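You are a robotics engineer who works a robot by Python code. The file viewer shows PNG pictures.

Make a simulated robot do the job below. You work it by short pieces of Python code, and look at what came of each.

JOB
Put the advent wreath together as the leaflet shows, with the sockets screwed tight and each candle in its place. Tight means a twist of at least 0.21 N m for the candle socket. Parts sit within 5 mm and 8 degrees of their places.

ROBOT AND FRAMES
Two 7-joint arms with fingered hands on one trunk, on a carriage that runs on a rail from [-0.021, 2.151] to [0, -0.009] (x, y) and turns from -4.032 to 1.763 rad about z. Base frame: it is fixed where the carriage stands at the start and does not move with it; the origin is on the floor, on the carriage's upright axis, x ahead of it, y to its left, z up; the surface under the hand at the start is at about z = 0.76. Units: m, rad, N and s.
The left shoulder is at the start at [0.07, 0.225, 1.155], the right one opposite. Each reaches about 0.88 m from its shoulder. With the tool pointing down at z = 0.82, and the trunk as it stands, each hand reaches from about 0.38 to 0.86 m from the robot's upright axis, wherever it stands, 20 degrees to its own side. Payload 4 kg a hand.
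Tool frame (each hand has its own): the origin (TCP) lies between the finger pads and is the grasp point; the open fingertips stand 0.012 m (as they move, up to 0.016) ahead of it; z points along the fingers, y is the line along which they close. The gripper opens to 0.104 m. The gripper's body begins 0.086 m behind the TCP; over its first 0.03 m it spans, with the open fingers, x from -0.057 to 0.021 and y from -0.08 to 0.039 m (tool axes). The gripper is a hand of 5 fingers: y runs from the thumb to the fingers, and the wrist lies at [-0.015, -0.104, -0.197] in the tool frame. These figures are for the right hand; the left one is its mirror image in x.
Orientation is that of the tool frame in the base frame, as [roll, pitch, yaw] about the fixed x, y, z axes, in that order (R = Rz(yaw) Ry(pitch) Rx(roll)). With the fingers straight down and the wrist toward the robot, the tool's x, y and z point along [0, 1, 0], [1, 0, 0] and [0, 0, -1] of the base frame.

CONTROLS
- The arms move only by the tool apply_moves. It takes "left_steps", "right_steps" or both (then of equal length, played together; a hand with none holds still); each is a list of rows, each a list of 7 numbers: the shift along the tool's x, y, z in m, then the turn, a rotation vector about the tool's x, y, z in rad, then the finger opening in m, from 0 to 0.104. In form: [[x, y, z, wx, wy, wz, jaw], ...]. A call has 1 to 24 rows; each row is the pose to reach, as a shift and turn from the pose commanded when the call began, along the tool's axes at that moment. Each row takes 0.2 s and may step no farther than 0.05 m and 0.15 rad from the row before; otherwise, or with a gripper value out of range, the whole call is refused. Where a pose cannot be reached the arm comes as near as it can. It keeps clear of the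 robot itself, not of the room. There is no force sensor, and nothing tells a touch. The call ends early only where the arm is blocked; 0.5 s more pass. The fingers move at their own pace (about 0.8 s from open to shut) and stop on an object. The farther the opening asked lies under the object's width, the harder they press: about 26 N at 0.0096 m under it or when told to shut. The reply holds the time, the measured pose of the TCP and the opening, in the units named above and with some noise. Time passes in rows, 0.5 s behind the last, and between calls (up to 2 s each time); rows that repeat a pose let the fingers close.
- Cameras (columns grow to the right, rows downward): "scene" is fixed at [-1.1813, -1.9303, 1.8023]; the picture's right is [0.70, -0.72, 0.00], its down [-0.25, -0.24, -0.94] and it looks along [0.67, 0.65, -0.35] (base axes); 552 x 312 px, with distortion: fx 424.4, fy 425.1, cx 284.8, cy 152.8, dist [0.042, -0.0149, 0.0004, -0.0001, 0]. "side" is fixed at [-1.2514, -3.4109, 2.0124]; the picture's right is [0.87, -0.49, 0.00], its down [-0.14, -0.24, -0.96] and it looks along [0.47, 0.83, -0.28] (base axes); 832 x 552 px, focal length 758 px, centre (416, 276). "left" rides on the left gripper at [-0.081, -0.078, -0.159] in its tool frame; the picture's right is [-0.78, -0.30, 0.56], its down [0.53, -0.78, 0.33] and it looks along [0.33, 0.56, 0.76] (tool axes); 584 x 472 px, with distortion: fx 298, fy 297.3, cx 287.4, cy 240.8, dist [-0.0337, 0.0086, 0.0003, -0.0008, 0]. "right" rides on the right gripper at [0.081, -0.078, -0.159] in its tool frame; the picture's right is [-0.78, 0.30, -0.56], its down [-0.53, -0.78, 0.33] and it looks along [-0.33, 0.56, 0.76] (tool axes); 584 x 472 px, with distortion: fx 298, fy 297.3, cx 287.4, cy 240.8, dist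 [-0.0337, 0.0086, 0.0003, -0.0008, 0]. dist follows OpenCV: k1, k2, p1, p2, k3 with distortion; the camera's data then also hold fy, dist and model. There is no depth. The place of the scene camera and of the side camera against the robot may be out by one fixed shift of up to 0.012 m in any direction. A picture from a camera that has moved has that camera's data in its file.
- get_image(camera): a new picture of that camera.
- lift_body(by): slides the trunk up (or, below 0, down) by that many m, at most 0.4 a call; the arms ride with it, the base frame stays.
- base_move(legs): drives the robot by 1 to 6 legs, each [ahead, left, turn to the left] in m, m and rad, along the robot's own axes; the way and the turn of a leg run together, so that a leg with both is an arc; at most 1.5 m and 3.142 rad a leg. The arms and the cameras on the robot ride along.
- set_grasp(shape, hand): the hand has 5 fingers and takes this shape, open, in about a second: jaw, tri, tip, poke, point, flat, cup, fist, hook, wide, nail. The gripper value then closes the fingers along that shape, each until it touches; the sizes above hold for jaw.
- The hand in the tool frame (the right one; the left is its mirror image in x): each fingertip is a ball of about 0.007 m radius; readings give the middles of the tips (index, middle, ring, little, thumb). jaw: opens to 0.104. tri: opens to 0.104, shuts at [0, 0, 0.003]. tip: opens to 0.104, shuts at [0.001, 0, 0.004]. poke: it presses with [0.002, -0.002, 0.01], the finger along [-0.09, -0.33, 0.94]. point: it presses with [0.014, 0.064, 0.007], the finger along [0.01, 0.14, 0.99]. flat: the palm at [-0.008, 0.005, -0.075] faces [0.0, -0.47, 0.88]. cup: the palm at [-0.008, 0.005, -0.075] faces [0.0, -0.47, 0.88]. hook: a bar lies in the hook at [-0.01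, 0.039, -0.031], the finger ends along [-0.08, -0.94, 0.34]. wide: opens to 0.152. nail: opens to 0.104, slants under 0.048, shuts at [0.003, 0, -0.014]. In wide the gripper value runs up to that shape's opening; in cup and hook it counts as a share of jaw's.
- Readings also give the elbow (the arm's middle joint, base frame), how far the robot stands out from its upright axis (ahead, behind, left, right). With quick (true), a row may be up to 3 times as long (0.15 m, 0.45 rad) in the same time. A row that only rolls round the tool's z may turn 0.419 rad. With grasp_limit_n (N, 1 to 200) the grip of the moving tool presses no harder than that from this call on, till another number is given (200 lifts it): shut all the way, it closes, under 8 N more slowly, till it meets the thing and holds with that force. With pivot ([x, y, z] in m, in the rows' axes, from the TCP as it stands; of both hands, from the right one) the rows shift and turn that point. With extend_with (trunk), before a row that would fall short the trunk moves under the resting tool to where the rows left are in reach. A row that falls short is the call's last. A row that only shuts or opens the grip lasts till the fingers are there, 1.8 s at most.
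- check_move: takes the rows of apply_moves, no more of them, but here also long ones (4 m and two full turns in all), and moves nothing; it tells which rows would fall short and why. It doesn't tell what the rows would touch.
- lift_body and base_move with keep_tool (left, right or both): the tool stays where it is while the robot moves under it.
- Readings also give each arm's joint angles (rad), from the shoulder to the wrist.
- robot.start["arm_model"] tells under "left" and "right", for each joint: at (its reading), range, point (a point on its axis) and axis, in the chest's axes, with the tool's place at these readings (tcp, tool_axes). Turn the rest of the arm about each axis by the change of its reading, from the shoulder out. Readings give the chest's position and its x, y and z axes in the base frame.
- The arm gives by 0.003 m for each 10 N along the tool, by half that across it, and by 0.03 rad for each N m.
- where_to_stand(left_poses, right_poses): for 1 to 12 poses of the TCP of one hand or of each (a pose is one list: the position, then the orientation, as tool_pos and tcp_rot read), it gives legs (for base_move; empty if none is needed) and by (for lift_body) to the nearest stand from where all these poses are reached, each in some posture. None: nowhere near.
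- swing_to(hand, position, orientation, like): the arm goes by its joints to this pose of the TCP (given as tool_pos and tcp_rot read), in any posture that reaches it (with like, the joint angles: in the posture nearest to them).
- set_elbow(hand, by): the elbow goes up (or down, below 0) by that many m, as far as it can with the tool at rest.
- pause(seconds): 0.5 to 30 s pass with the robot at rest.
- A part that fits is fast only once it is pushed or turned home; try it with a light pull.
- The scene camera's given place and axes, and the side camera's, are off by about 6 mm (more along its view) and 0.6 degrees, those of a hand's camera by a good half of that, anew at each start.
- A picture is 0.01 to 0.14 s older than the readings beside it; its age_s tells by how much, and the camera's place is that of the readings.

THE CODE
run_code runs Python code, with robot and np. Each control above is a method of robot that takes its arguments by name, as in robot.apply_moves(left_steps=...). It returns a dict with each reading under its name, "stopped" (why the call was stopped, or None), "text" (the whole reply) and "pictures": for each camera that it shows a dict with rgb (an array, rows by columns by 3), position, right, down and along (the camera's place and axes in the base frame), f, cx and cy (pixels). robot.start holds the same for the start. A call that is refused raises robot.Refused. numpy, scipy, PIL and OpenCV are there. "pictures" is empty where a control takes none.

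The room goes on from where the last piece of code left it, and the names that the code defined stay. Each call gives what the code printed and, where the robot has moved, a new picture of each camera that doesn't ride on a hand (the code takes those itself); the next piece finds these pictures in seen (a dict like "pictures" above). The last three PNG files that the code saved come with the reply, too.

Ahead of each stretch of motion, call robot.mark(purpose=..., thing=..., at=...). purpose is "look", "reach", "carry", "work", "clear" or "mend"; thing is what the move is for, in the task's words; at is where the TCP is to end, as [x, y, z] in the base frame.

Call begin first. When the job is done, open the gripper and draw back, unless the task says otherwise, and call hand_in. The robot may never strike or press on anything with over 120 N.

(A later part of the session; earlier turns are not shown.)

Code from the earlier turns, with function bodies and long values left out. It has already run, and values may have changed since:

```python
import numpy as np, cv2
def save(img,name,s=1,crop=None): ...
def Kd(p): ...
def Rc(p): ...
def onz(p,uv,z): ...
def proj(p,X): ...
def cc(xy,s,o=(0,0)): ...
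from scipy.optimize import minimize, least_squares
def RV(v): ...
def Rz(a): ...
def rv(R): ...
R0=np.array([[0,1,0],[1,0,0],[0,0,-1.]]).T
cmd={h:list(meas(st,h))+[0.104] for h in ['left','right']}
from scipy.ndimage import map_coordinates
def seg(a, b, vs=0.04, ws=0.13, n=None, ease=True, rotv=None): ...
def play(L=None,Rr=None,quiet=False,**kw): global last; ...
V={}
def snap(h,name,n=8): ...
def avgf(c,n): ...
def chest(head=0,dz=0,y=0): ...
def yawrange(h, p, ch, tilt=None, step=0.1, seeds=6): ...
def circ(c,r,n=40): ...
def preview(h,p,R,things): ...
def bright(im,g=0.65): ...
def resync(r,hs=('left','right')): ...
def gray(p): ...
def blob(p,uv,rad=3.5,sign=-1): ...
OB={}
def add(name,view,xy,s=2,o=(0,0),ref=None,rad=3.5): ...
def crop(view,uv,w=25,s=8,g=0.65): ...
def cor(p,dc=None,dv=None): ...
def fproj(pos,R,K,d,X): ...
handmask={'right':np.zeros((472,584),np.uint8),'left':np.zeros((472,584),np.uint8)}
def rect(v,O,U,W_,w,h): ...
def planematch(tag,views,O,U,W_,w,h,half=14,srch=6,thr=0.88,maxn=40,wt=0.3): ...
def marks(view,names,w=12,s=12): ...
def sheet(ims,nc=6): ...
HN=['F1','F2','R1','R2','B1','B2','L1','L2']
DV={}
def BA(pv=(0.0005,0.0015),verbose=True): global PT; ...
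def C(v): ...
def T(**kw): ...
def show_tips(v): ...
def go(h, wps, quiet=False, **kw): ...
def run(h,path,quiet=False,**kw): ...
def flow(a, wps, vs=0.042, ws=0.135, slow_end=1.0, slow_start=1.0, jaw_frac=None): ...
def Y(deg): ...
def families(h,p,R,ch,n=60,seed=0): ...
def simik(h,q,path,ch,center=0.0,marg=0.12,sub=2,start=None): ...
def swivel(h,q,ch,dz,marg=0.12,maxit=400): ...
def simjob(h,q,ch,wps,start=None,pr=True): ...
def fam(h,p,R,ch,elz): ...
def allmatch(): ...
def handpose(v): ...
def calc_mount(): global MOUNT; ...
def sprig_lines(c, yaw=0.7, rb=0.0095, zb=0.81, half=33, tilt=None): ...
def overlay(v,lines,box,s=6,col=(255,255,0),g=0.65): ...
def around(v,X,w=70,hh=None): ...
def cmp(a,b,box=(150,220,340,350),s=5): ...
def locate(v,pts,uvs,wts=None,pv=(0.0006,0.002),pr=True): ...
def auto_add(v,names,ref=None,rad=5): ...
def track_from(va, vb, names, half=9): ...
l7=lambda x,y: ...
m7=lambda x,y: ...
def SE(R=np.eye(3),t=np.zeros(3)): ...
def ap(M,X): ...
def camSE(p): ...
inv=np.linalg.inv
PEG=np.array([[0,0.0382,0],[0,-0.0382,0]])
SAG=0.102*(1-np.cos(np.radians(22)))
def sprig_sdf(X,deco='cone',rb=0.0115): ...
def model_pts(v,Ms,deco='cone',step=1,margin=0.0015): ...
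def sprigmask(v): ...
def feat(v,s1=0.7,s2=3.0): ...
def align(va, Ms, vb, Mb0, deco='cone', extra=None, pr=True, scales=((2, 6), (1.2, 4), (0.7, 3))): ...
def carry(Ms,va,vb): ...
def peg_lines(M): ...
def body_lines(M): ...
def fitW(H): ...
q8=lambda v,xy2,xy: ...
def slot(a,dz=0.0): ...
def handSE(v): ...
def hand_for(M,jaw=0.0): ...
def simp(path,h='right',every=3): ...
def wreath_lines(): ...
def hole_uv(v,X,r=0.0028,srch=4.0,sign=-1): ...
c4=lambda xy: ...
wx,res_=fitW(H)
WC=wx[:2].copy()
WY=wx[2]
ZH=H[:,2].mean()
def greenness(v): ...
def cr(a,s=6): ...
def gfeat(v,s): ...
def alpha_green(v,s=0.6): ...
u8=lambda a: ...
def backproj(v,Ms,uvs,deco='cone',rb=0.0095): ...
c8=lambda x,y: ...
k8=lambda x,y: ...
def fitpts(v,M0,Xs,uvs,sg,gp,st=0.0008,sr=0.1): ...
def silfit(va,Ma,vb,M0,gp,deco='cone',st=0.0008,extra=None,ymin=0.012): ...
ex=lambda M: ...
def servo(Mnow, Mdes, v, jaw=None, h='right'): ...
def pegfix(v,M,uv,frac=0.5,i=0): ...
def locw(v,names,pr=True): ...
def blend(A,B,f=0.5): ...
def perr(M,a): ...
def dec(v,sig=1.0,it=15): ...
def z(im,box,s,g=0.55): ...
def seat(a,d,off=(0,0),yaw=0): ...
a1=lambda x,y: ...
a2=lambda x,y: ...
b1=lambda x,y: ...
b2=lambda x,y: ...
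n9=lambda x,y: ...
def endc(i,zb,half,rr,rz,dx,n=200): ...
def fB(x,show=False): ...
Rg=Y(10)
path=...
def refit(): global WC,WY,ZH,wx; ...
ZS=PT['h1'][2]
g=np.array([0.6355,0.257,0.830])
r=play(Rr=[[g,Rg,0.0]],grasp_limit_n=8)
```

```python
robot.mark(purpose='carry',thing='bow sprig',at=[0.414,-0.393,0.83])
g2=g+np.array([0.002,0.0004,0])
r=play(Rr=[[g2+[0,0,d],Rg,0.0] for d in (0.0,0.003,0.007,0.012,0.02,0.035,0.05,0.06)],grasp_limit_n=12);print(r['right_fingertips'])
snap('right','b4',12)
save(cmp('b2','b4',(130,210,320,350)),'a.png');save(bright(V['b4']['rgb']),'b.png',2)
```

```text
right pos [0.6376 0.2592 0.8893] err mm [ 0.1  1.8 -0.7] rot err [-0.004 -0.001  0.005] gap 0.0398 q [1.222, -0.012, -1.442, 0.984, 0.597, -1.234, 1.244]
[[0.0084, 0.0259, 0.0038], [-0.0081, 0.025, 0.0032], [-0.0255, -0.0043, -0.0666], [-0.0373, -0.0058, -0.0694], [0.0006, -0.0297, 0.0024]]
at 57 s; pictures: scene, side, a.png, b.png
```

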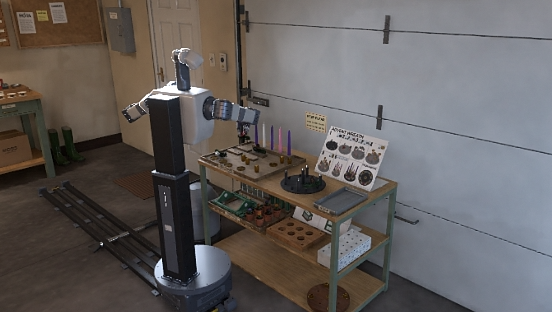

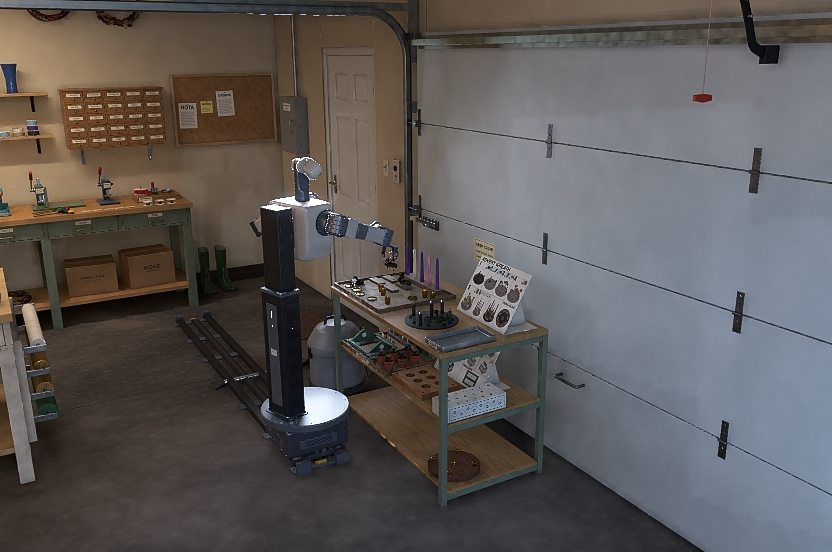

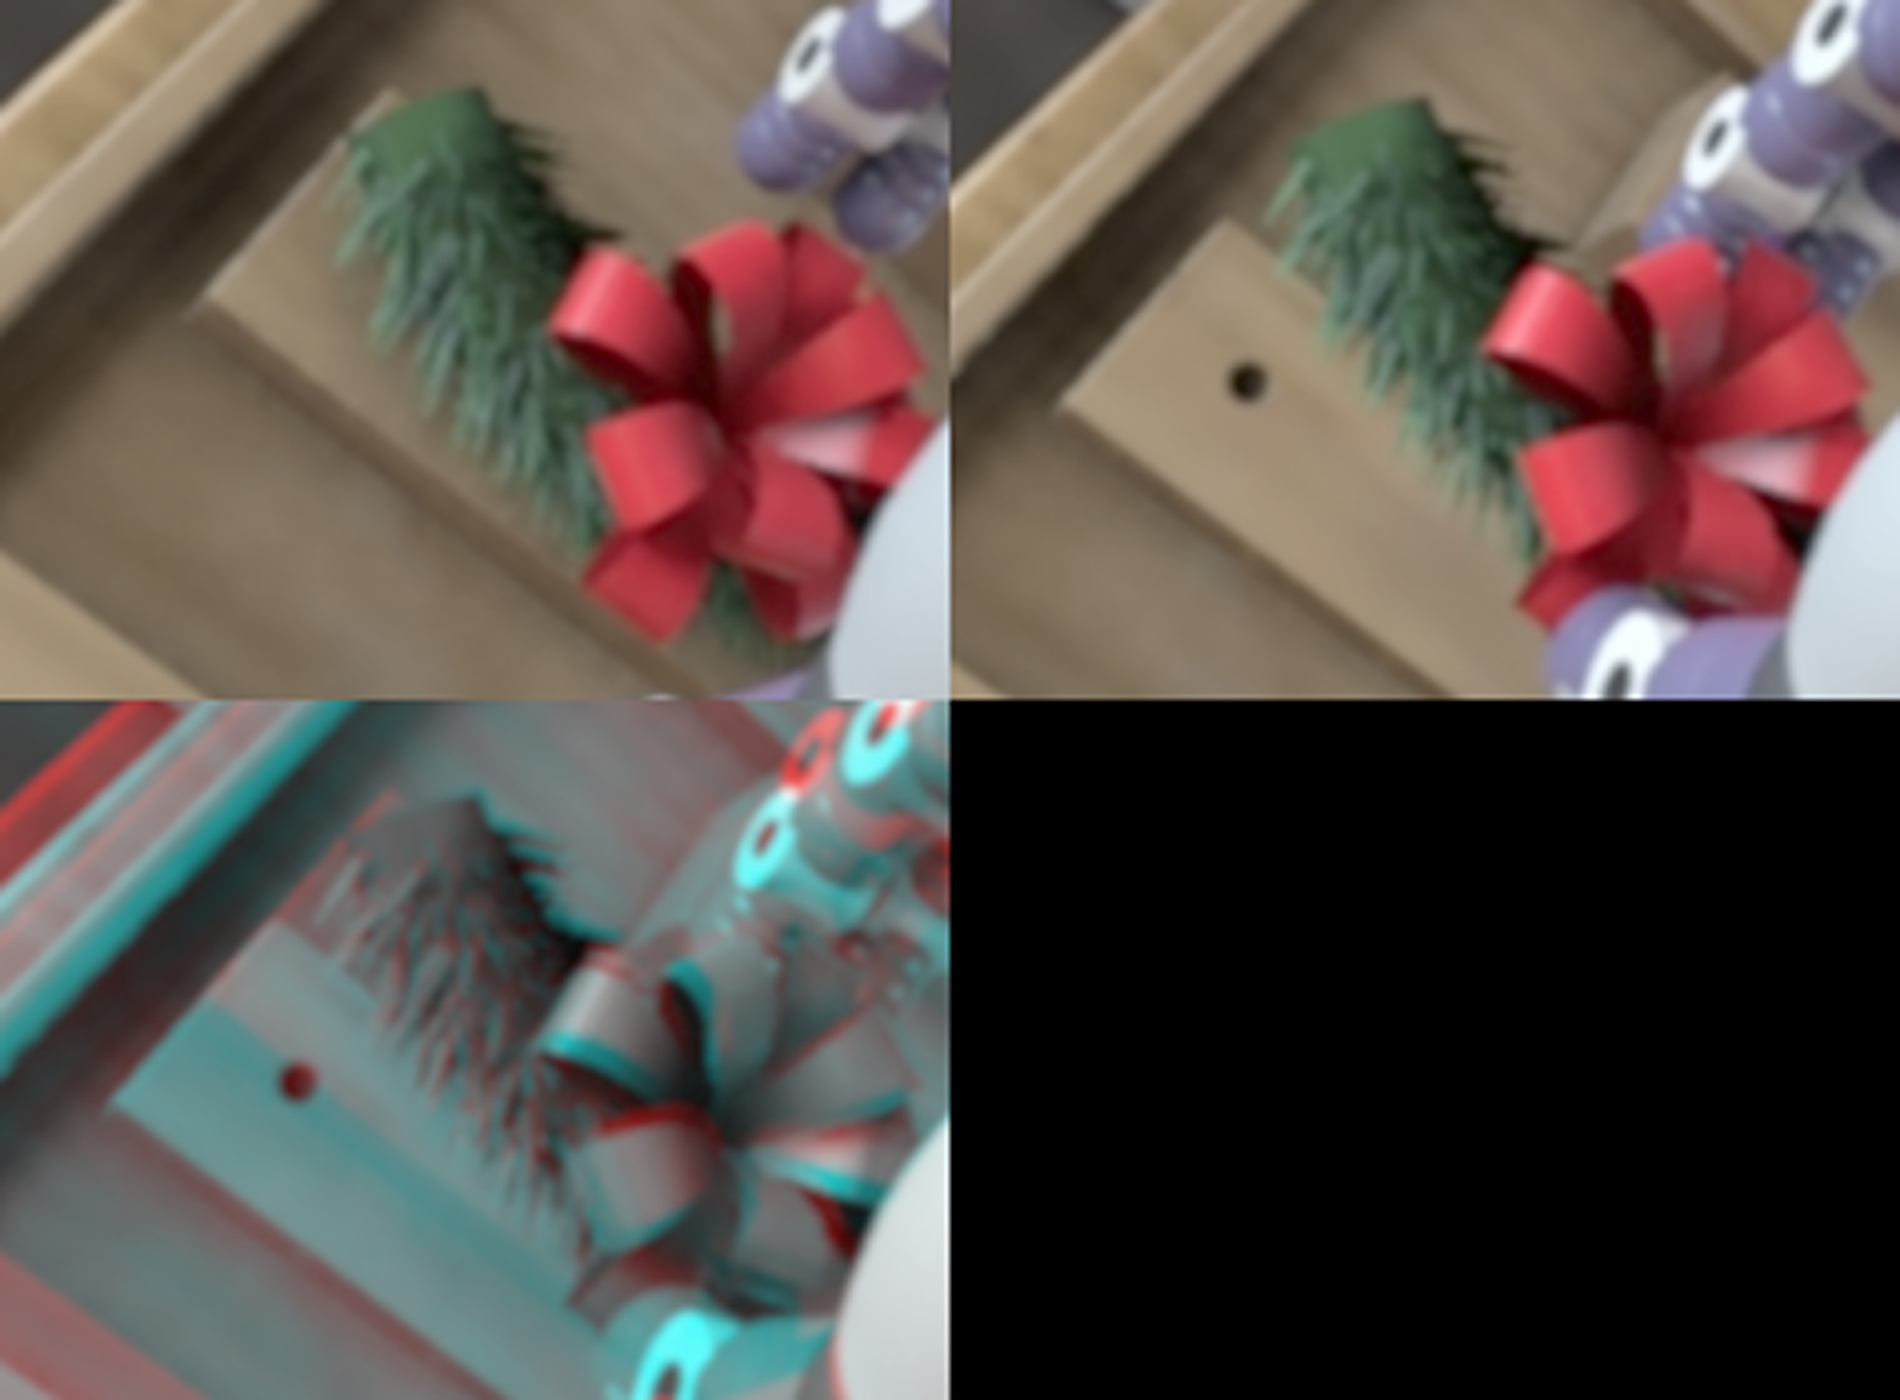

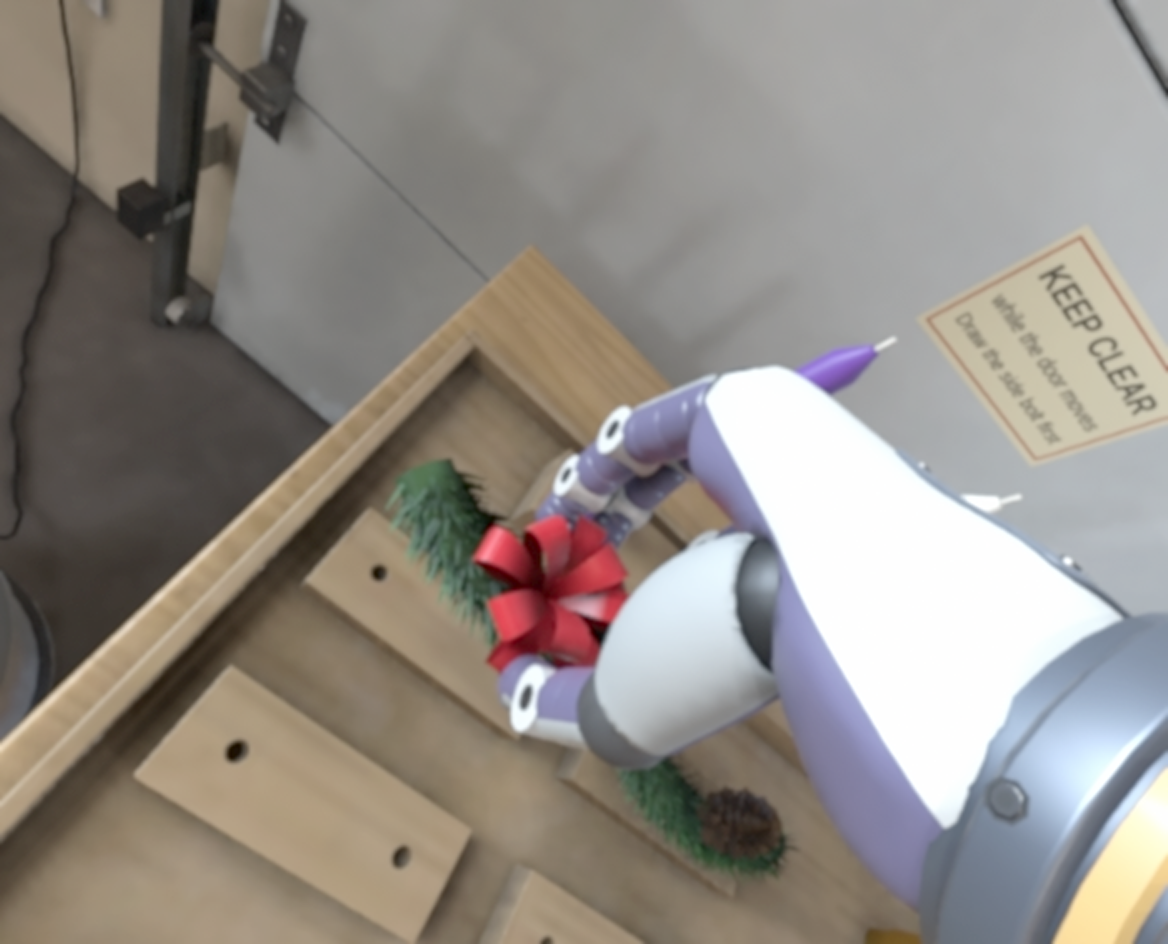

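```python
ZB=0.031;DEPTH=0.0125
def sprig_sdf(X,deco='cone',rb=0.0115):
    cx=0.102-SAG;dx=cx-X[...,0];ang=np.clip(np.arctan2(X[...,1],dx),-0.567,0.567)
    Cc=np.stack([cx-0.102*np.cos(ang),0.102*np.sin(ang),np.full(ang.shape,ZB)],-1)
    d=np.linalg.norm(X-Cc,axis=-1)-rb
    if deco=='cone': e=(np.linalg.norm((X-[-SAG,0,0.063])/[0.013,0.013,0.018],axis=-1)-1)*0.013
    elif deco=='bow': e=(np.linalg.norm((X-[-SAG-0.002,0,0.060])/[0.029,0.029,0.013],axis=-1)-1)*0.013
    else: e=(np.linalg.norm((X-[-SAG,0,0.056])/[0.012,0.022,0.010],axis=-1)-1)*0.01
    return np.minimum(d,e)
def sprigmask(v):
    im=cv2.GaussianBlur(V[v]['rgb'],(0,0),1.0).astype(np.float32);R_,G_,B_=im[...,0],im[...,1],im[...,2]
    hand=((B_>G_+4)&(B_>R_)&(B_>35)&(B_>G_*1.12))|((im.min(2)>105)&(R_<G_*1.15))
    hand=cv2.morphologyEx(hand.astype(np.uint8),cv2.MORPH_OPEN,np.ones((3,3),np.uint8))
    return cv2.dilate(hand,np.ones((9,9),np.uint8))==0
def locs(v,names,r=0.003,ref=None,extra=(),pr=True):
    DV.pop(v,None);pts=[];uvs=[]
    for n in names:
        u,sc_=hole_uv(v,PT[n],r=r);pts.append(PT[n]);uvs.append(u)
    if ref:
        A=gray(V[ref]).astype(np.uint8);B=gray(V[v]).astype(np.uint8)
        for n in extra:
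            ua=proj(C(ref),PT[n])[0];g_=proj(C(v),PT[n])[0]
            if not(10<g_[0]<574 and 10<g_[1]<462): continue
            o,s,e=cv2.calcOpticalFlowPyrLK(A,B,np.float32([[ua]]),np.float32([[g_]]),winSize=(15,15),maxLevel=0,flags=cv2.OPTFLOW_USE_INITIAL_FLOW)
            if s[0,0] and np.linalg.norm(o[0,0]-g_)<3: pts.append(PT[n]);uvs.append(o[0,0])
    locate(v,pts,uvs,[0.25]*len(pts),pv=(0.0007,0.002),pr=pr)
for v in ['b1','b2','b3','b4']: locs(v,['h1','h2'],ref='b1',extra=['sBL','sBR','sTL'])
u,_=hole_uv('b4',np.array([0.644,0.295,ZS]),r=0.003);h4=onz(C('b4'),u,ZS);print('h4',h4)
print([onz(C('b4'),cc(xy,2),ZS) for xy in [(306,581),(371,508),(518,737)]])
ya=np.radians(0.3)
Mb2=SE(Rz(ya),h4-[0,0,DEPTH]-Rz(ya)@PEG[0])
Mb3=align('b2',Mb2,'b3',Mb2,'bow');print(ap(Mb3,PEG)-ap(Mb2,PEG),np.degrees(rv(Mb3[:3,:3])))
Mb4=align('b2',Mb2,'b4',carry(Mb3,'b3','b4'),'bow');print(ap(Mb4,PEG),np.degrees(rv(Mb4[:3,:3])))
Mb4b=align('b3',Mb3,'b4',carry(Mb3,'b3','b4'),'bow');print(ap(Mb4b,PEG),np.degrees(rv(Mb4b[:3,:3])))
Mb4=blend(Mb4,Mb4b);INH=inv(handSE('b4'))@Mb4
tg=hand_for(slot(180,0.012));print(tg[0],np.degrees(rv(tg[1]@R0.T)))
path=flow(cmd['right'],[[[0.61,0.17,0.925],Y(8),0],[[0.54,-0.15,0.935],Y(0),0],[np.r_[tg[0][:2]+[0,0.0],0.935],tg[1],0],[np.r_[tg[0][:2],0.89],tg[1],0],tg])
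o=simp(path+[hand_for(slot(180,-0.016))]);print(len(path))
```

```text
b1 dv [ 0.4   0.62 -0.41 -0.41 -0.5  -1.87] res [[-0.01, 0.19], [0.07, -0.07], [0.01, -0.11], [-0.11, 0.0], [0.03, -0.01]]
b2 dv [ 0.4   0.12 -1.24 -1.96  0.74  0.29] res [[0.12, 0.25], [-0.08, -0.21]]
b3 dv [ 0.45  0.1  -1.29 -1.38  0.57 -0.44] res [[0.19, 0.15], [-0.13, -0.13]]
b4 dv [-0.84  0.66 -1.12 -1.45 -1.64 -0.78] res [[-0.08, 0.09], [0.01, 0.0], [-0.01, -0.06]]
h4 [0.6452 0.2956 0.7833]
[array([0.6231, 0.3167, 0.7833]), array([0.6668, 0.3171, 0.7833]), array([0.6253, 0.1968, 0.7833])]
align b2 b3 n 7269 ncc 0.85 d mm [-1.58 -0.15 -0.63] deg [ 0.79 -1.38  0.18] peg sd mm [0.24 0.13 0.31 0.4  0.14 0.5 ]
[[-0.0009  0.0003 -0.0001]
 [-0.0006  0.0003 -0.0011]] [ 0.7942 -1.3769  0.4803]
align b2 b4 n 7302 ncc 0.82 d mm [-0.33  0.15 -0.56] deg [-0.31  0.62 -0.29] peg sd mm [0.26 0.15 0.34 0.43 0.16 0.53]
[[0.6458 0.2978 0.8303]
 [0.6461 0.2214 0.8297]] [ 0.5029 -0.7137  0.2513]
align b3 b4 n 7402 ncc 0.89 d mm [ 0.    0.2  -1.04] deg [ 0.03  0.59 -0.01] peg sd mm [0.19 0.11 0.24 0.32 0.12 0.39]
[[0.646  0.2981 0.8301]
 [0.6467 0.2217 0.829 ]] [ 0.8443 -0.7377  0.5376]
[ 0.4145 -0.394   0.8538] [-0.7244  0.9611 -6.7294]
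0 [ 1.22  0.04 -1.44  1.08  0.59 -1.28  1.28] [ 0.44 -0.09  1.12] 0.0000 m 0.44
3 [ 1.21  0.4  -1.42  1.62  0.6  -1.47  1.39] [ 0.45 -0.21  1.12] 0.0000 m 0.54
6 [ 1.15  0.75 -1.4   1.97  0.61 -1.49  1.45] [ 0.43 -0.33  1.13] 0.0000 m 0.52
9 [ 1.09  1.14 -1.38  2.21  0.62 -1.37  1.44] [ 0.36 -0.44  1.16] 0.0000 m 0.31
12 [ 1.    1.56 -1.4   2.37  0.61 -1.14  1.43] [ 0.26 -0.51  1.22] 0.0000 m 0.14
15 [ 0.94  1.97 -1.54  2.39  0.57 -0.75  1.37] [ 0.14 -0.53  1.3 ] 0.0066 m 0.12
18 [ 1.06  2.   -1.9   2.27  0.24 -0.58  1.53] [ 0.12 -0.53  1.29] 0.0000 m 0.24
20 [ 1.16  1.89 -2.1   2.18  0.05 -0.59  1.7 ] [ 0.15 -0.53  1.26] 0.0000 m 0.33
20
at 57 s; pictures: none, as the robot has not moved
```

```python
path=flow(cmd['right'],[[[0.61,0.17,0.915],Y(8),0],[[0.55,-0.18,0.92],Y(0),0],[np.r_[tg[0][:2]+[0.003,0.0],0.915],tg[1],0],[np.r_[tg[0][:2],0.88],tg[1],0],tg])
o=simp(path+[hand_for(slot(180,-0.016))])
r=run('right',path);print(r['right_fingertips'],r['right_elbow'])
snap('right','b5',12)
save(overlay('b5',wreath_lines()+peg_lines(carry(Mb4,'b4','b5')),(60,40,440,400),4),'a.png')
```

```text
0 [ 1.22  0.04 -1.44  1.08  0.59 -1.27  1.28] [ 0.44 -0.09  1.12] 0.0000 m 0.44
3 [ 1.19  0.4  -1.43  1.61  0.59 -1.44  1.4 ] [ 0.45 -0.21  1.12] 0.0000 m 0.56
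6 [ 1.14  0.75 -1.41  1.93  0.59 -1.45  1.44] [ 0.43 -0.33  1.13] 0.0000 m 0.56
9 [ 1.08  1.11 -1.4   2.14  0.6  -1.32  1.42] [ 0.36 -0.43  1.16] 0.0000 m 0.37
12 [ 0.99  1.5  -1.42  2.29  0.59 -1.1   1.41] [ 0.27 -0.51  1.21] 0.0000 m 0.23
15 [ 0.91  1.89 -1.53  2.37  0.49 -0.78  1.45] [ 0.17 -0.53  1.29] 0.0000 m 0.15
18 [ 0.97  1.98 -1.84  2.27  0.2  -0.58  1.6 ] [ 0.13 -0.53  1.3 ] 0.0000 m 0.25
20 [ 1.06  1.88 -2.02  2.18  0.01 -0.59  1.76] [ 0.16 -0.53  1.27] 0.0000 m 0.33
right pos [ 0.4169 -0.389   0.8545] err mm [2.4 5.  0.7] rot err [-0.003 -0.002 -0.003] gap 0.0385 q [1.047, 1.934, -1.941, 2.239, 0.136, -0.602, 1.644]
[[0.0094, 0.0238, 0.0044], [-0.0098, 0.0248, 0.0044], [-0.0255, -0.0043, -0.0666], [-0.0373, -0.0058, -0.0694], [0.0006, -0.0297, 0.0024]] [0.1406, -0.5307, 1.2827]
at 62 s; pictures: scene, side, a.png
```

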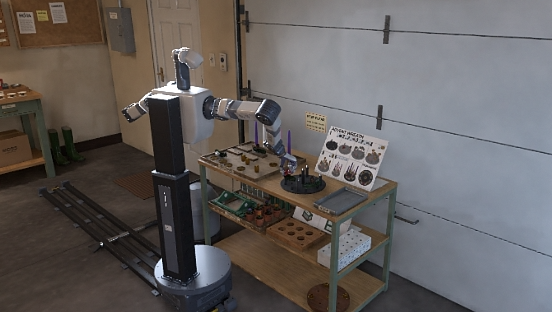

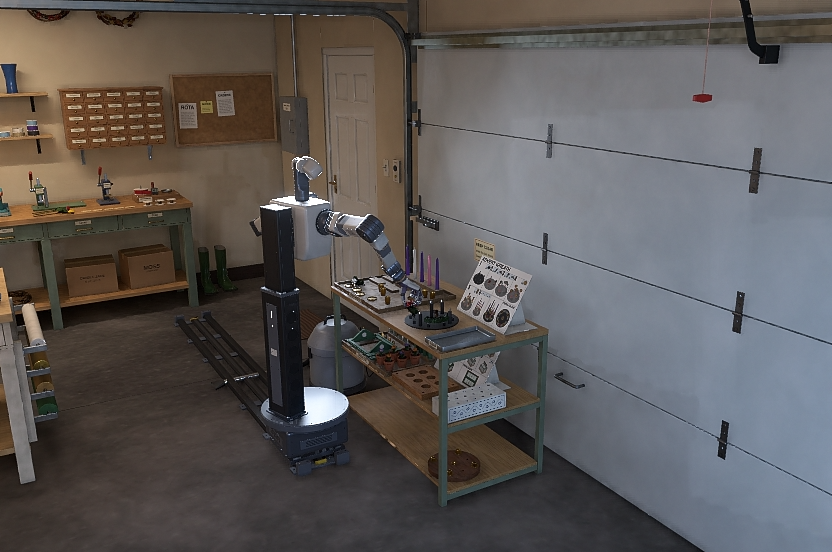

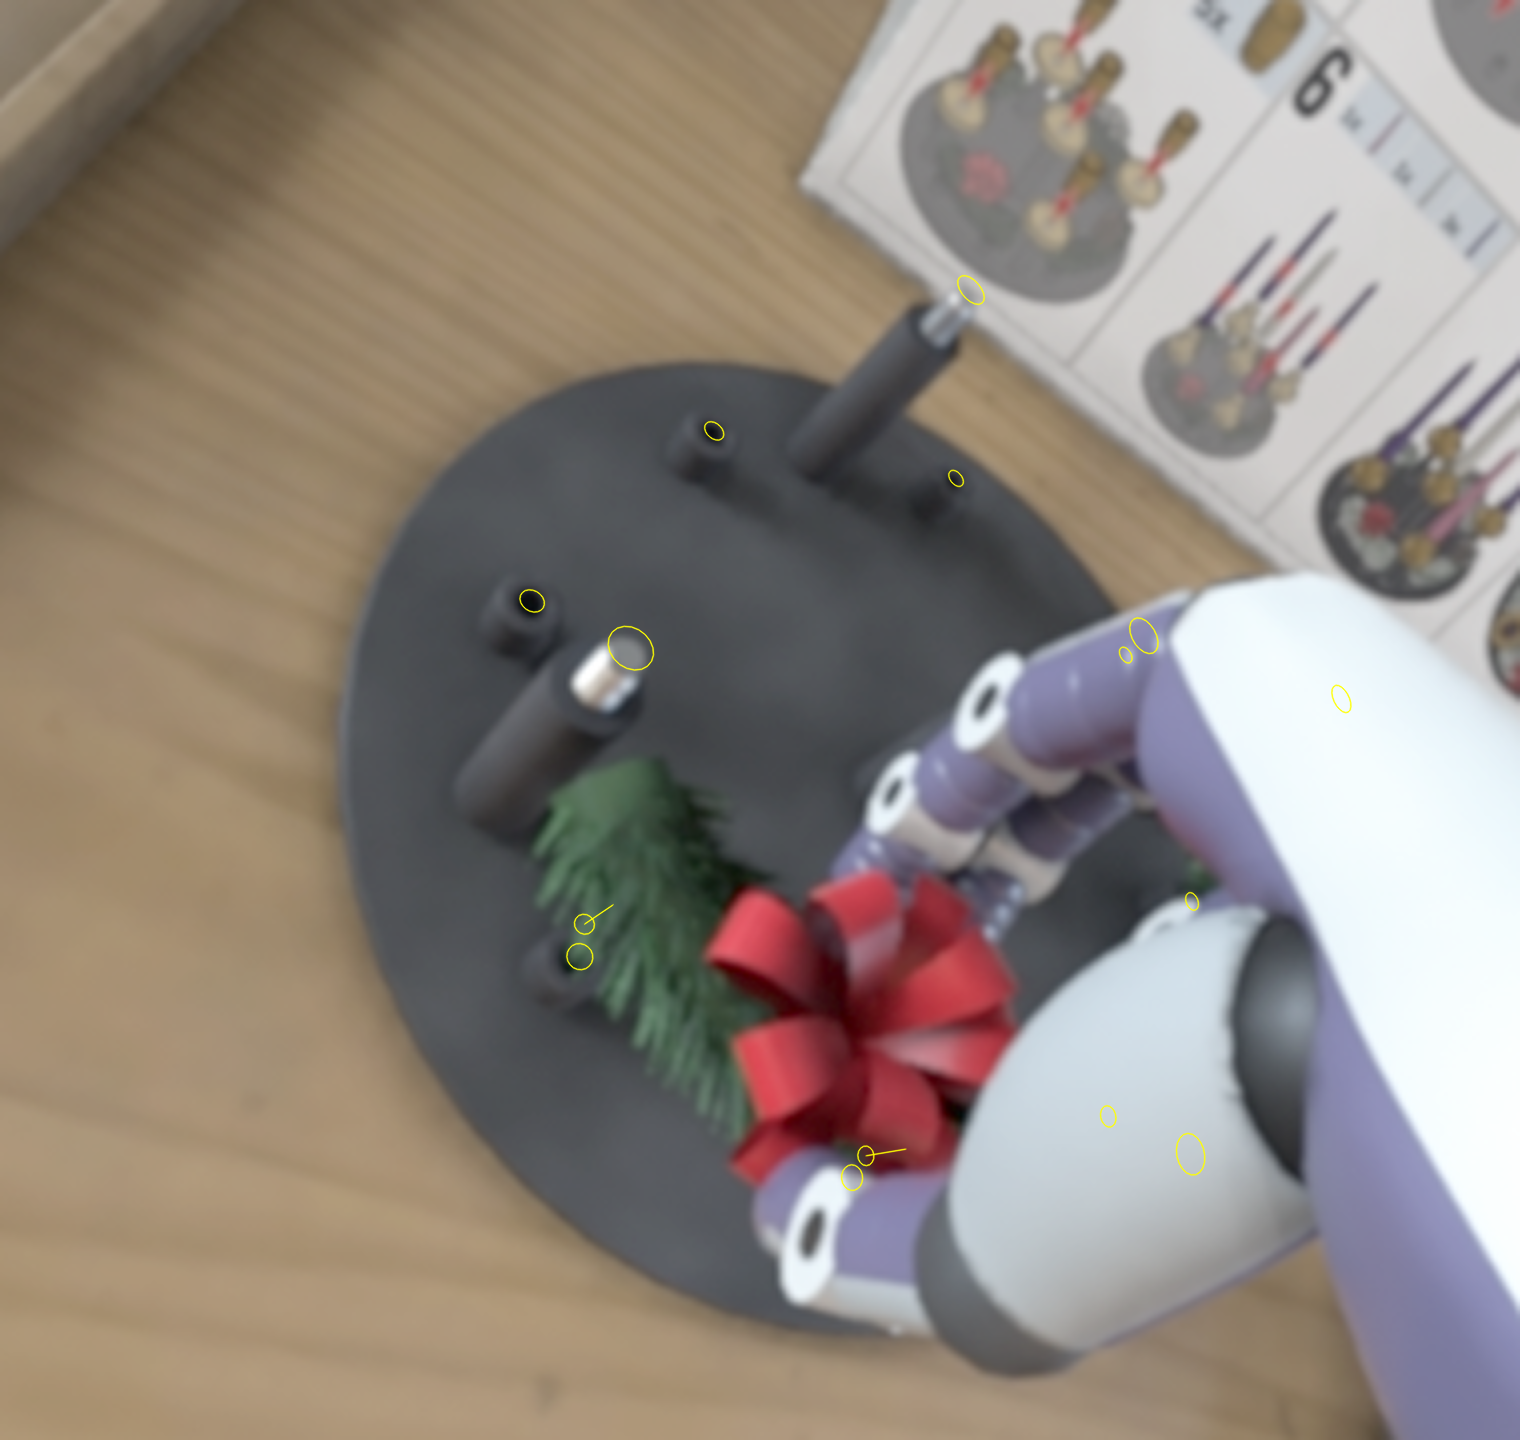

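```python
def disc_edges(v,R_=0.1285,z_=0.7685,step=4,srch=7):
    p=C(v);im=V[v]['rgb'].astype(np.float32);F_=cv2.GaussianBlur(im[...,0]-im[...,2]*0.9,(0,0),0.6);out=[]
    hm=cv2.dilate(handmask['right'],np.ones((5,5),np.uint8))
    for a in np.radians(np.arange(0,360,step)):
        X=np.array([WC[0]+R_*np.cos(a),WC[1]+R_*np.sin(a),z_]);Tn=np.array([-np.sin(a),np.cos(a),0])
        Xc=(X-p['position'])@p['along']
        if Xc<0.08: continue
        u=proj(p,[X,X+1e-3*Tn,X+1e-3*np.array([np.cos(a),np.sin(a),0])]);t=u[1]-u[0];n=np.array([t[1],-t[0]]);n/=np.linalg.norm(n);n*=np.sign(n@(u[2]-u[0]))
        if not(10<u[0,0]<574 and 10<u[0,1]<462) or hm[int(u[0,1]),int(u[0,0])]: continue
        s=np.arange(-srch,srch+.01,0.25);pp=u[0]+s[:,None]*n;pr=np.mean([map_coordinates(F_,(pp+k*t/np.linalg.norm(t)).T[::-1],order=1) for k in (-1.5,0,1.5)],0)
        lo_,hi_=pr[:8].mean(),pr[-8:].mean()
        if hi_-lo_<12 or abs(lo_)>7 or pr[:12].std()>1.5: continue
        gr=np.gradient(cv2.GaussianBlur(pr[None],(0,0),3)[0]);j=gr.argmax()
        if j<8 or j>len(s)-9: continue
        w=np.clip(gr[j-6:j+7]-0.6*gr[j],0,None);sj=(w*s[j-6:j+7]).sum()/w.sum();out.append((a,u[0]+sj*n,n))
    return out
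def disc_res(p,E,R_,zt,zb):
    if not E: return np.zeros(0)
    a=np.array([e[0] for e in E]);U=np.array([e[1] for e in E]);N=np.array([e[2] for e in E]);rs=[]
    for z_ in (zt,zb):
        X=np.c_[WC[0]+R_*np.cos(a),WC[1]+R_*np.sin(a),np.full(len(a),z_)];rs.append(((fproj(p['position'],Rc(p),*Kd(p),X)-U)*N).sum(1))
    return np.maximum(*rs)
EE={v:disc_edges(v) for v in ['r0','r1','r2','s2H']};print({v:len(e) for v,e in EE.items()})
o=least_squares(lambda x:np.concatenate([disc_res(C(v),E,*x) for v,E in EE.items()]),[0.129,0.769,0.764],x_scale=1e-3,loss='soft_l1',f_scale=0.3);DISC=o.x;print(DISC,np.median(np.abs(o.fun)),[ (v,np.round(np.mean(disc_res(C(v),E,*DISC)),2),np.round(np.std(disc_res(C(v),E,*DISC)),2)) for v,E in EE.items()])
def locw(v,names,pr=True,more=()):
    DV.pop(v,None);pts=[];uvs=[]
    for n in names:
        u,sc_=hole_uv(v,PT[n]);pts.append(PT[n]);uvs.append(u)
    for X,u in more: pts.append(X);uvs.append(u)
    pts=np.array(pts).reshape(-1,3);uvs=np.array(uvs).reshape(-1,2);E=disc_edges(v,DISC[0],DISC[1])
    def f(d):
        p=cor(V[v],dv=d);return np.r_[((fproj(p['position'],Rc(p),*Kd(p),pts)-uvs)/0.2).ravel(),disc_res(p,E,*DISC)/0.6,d/np.array([0.0008]*3+[0.0025]*3)]
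    o=least_squares(f,np.zeros(6),x_scale=1e-3,loss='soft_l1',f_scale=1.5);DV[v]=o.x;k=2*len(pts)
    if pr: print(v,'dv',np.round(o.x*1000,2),'res',np.round(o.fun[:k]*0.2,2).tolist(),'edge',len(E),np.round(np.median(np.abs(o.fun[k:-6]))*0.6,2) if E else None)
old=V['b5']['position'].copy();snap('right','b5',12);print(V['b5']['position']-old)
locw('b5',['L1','L2'])
Mb5=align('b4',Mb4,'b5',carry(Mb4,'b4','b5'),'bow');perr(Mb5,180);perr(carry(Mb4,'b4','b5'),180)
save(cmp('b4','b5',(130,210,320,350)),'a.png')
```

```text
{'r0': 63, 'r1': 64, 'r2': 35, 's2H': 27}
[0.1327 0.766  0.766 ] 0.13952978770678323 [('r0', np.float64(0.01), np.float64(0.2)), ('r1', np.float64(-0.25), np.float64(0.37)), ('r2', np.float64(0.03), np.float64(0.18)), ('s2H', np.float64(0.24), np.float64(0.3))]
[0. 0. 0.]
b5 dv [ 0.65 -0.18  0.16  1.96  0.08 -0.43] res [0.02, 0.16, -0.01, 0.1] edge 48 0.14
align b4 b5 n 7243 ncc 0.77 d mm [ 0.18 -0.12 -0.35] deg [-0.14  0.02 -0.69] peg sd mm [0.31 0.19 0.41 0.48 0.21 0.68]
[[2.6, 4.7, 11.6], [1.5, 4.7, 11.8]] [-0.1 -0.3 -0.8]
[[2.0, 4.9, 12.1], [1.8, 4.9, 12.1]] [ 0.  -0.3 -0.1]
at 62 s; pictures: a.png
```

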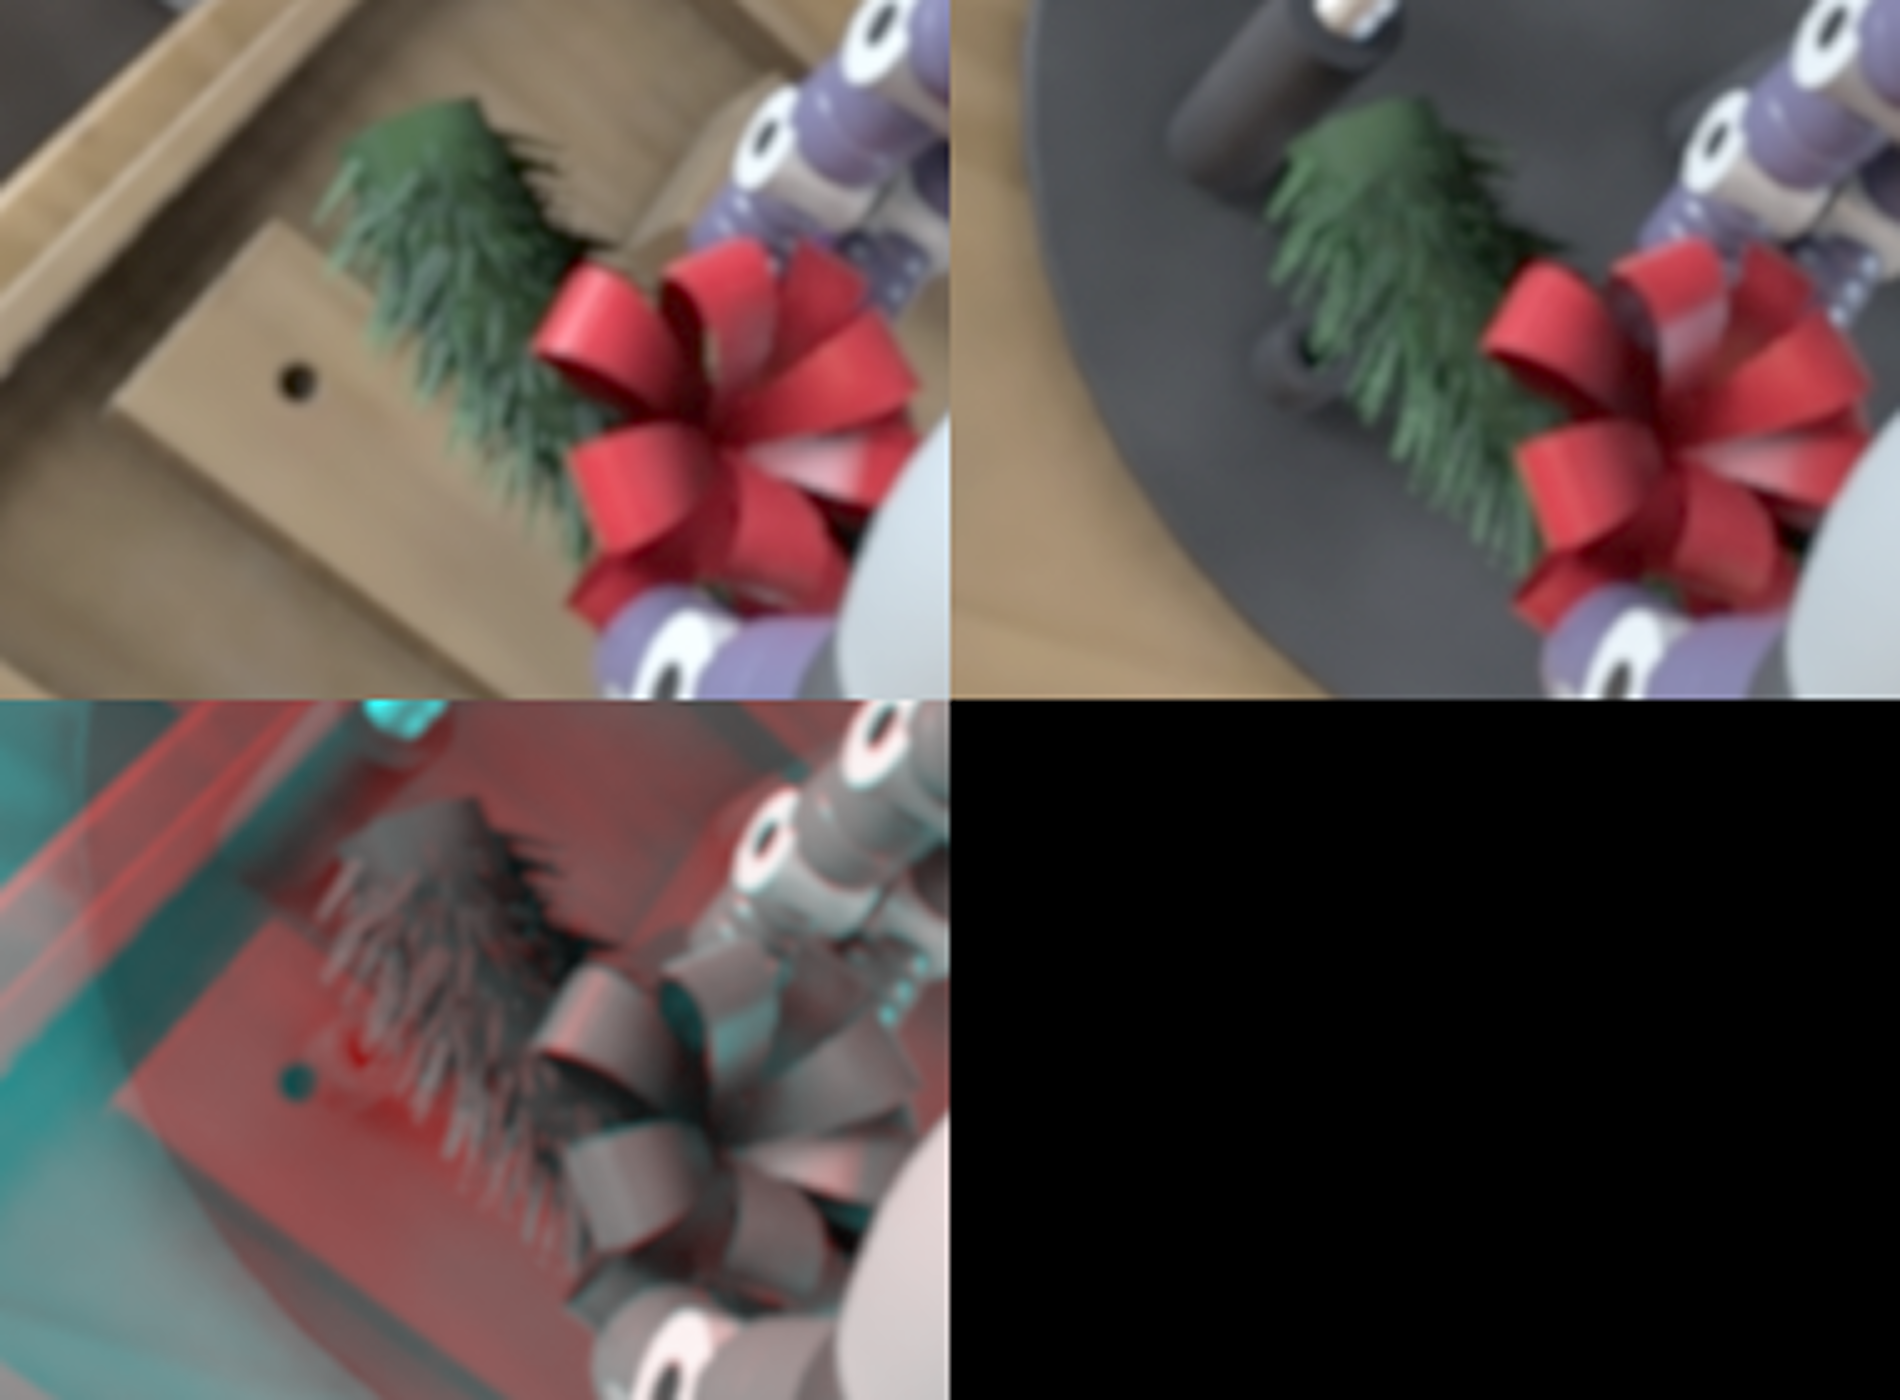

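```python
Mb5=blend(Mb5,carry(Mb4,'b4','b5'))
r=play(Rr=seg(cmd['right'],servo(Mb5,slot(180,0.003),'b5'),n=3))
snap('right','b6',10);locw('b6',['L1','L2'])
Mb6=carry(Mb5,'b5','b6');perr(Mb6,180);perr(align('b5',Mb5,'b6',Mb6,'bow'),180)
```

```text
right pos [ 0.412  -0.3973  0.8461] err mm [0.6 0.9 1.2] rot err [-0.     0.001 -0.001] gap 0.0381 q [1.054, 1.932, -1.981, 2.211, 0.093, -0.562, 1.669]
b6 dv [ 0.13  0.1   0.85  0.07 -2.1  -0.51] res [0.06, 0.36, 0.04, 0.14] edge 49 0.11
[[-1.7, -2.8, 3.0], [-1.6, -2.8, 2.9]] [0.1 0.3 0.1]
align b5 b6 n 7235 ncc 0.95 d mm [ 0.02 -0.17 -0.38] deg [-0.01  0.15 -0.14] peg sd mm [0.12 0.07 0.16 0.2  0.08 0.26]
[[-1.7, -3.0, 2.6], [-1.7, -3.0, 2.5]] [ 0.1  0.4 -0. ]
at 63 s; pictures: scene, side
```

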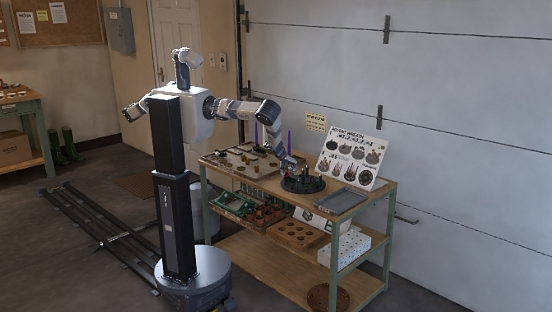

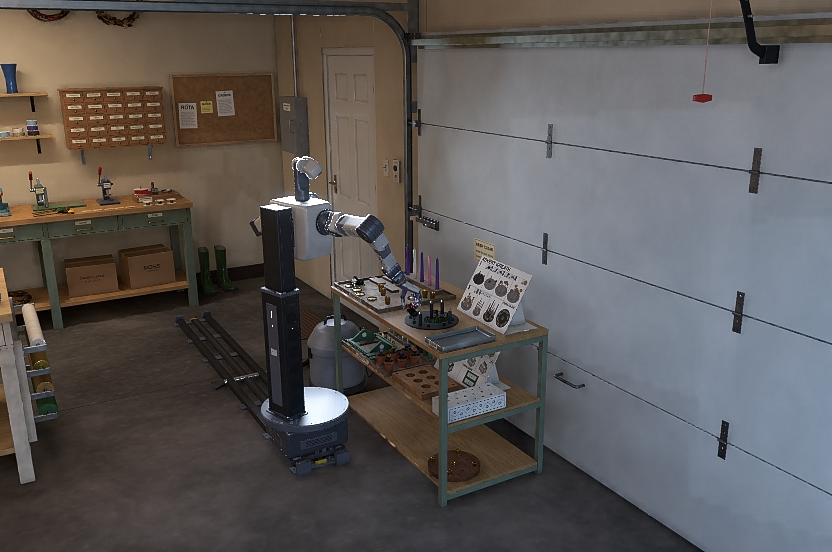

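```python
def servo(Mnow,Mdes,v,jaw=None,h='right',k=0.3):
    D=Mdes@inv(Mnow);Hn=handSE(v);Hd=D@Hn;c0=V[v]['cmd']
    return [Hd[:3,3]+k*(c0[0]-Hn[:3,3]),RV(k*rv(c0[1]@Hn[:3,:3].T))@Hd[:3,:3],cmd[h][2] if jaw is None else jaw]
print((handSE('b6')[:3,3]-cmd['right'][0])*1000)
r=play(Rr=seg(cmd['right'],servo(Mb6,slot(180,0.002),'b6',k=0.5),n=2))
snap('right','b7',10);locw('b7',['L1','L2'])
Mb7=carry(Mb5,'b5','b7');perr(Mb7,180);print((handSE('b7')[:3,3]-cmd['right'][0])*1000)
```

```text
[0.8228 1.7372 0.0209]
right pos [ 0.4152 -0.3932  0.8443] err mm [1.3 1.6 0.3] rot err [-0.003 -0.003  0.002] gap 0.0381 q [1.065, 1.916, -1.99, 2.211, 0.079, -0.583, 1.681]
b7 dv [ 0.3   0.23 -0.13  0.06 -0.31  0.91] res [0.07, 0.35, -0.02, 0.02] edge 47 0.1
[[1.2, 0.9, 0.9], [1.4, 0.9, 1.0]] [-0.1 -0.1  0.1]
[ 1.8271  1.5096 -1.1001]
at 64 s; pictures: scene, side
```

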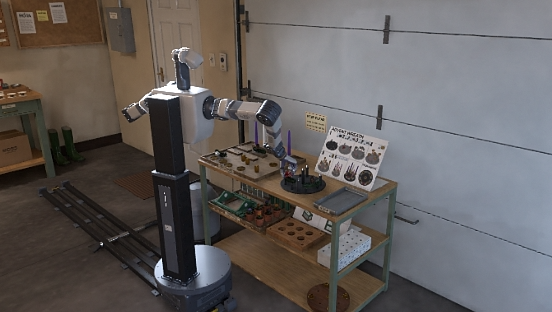

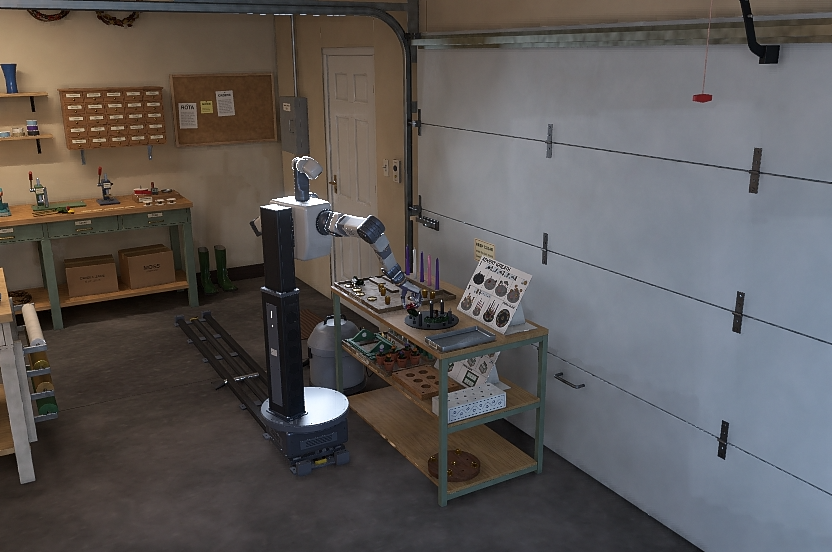

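```python
robot.mark(purpose='work',thing='bow sprig',at=[0.414,-0.394,0.83])
r=play(Rr=[servo(Mb7,slot(180,d),'b7',k=0.75) for d in (0.0015,0.0,-0.002,-0.005,-0.009,-0.012)])
snap('right','b8',10);locw('b8',['L1','L2'])
Mb8=align('b5',Mb5,'b8',carry(Mb5,'b5','b8'),'bow');perr(Mb8,180);perr(carry(Mb5,'b5','b8'),180)
save(cmp('b7','b8',(130,210,320,350)),'a.png')
```

```text
right pos [ 0.4137 -0.3946  0.8314] err mm [0.7 0.5 0.6] rot err [-0.003 -0.004  0.003] gap 0.0382 q [1.087, 1.89, -2.044, 2.185, 0.017, -0.583, 1.737]
b8 dv [ 0.63  0.03  0.54  0.31 -0.    0.02] res [0.09, 0.46, -0.06, 0.07] edge 47 0.14
align b5 b8 n 7234 ncc 0.91 d mm [-0.37  0.26  0.59] deg [ 0.46  0.03 -0.17] peg sd mm [0.17 0.09 0.2  0.27 0.1  0.34]
[[0.2, 0.6, -11.0], [0.2, 0.6, -11.6]] [ 0.4 -0.2 -0. ]
[[0.5, 0.1, -11.9], [0.7, 0.1, -11.8]] [-0.  -0.2  0.1]
at 65 s; pictures: scene, side, a.png
```

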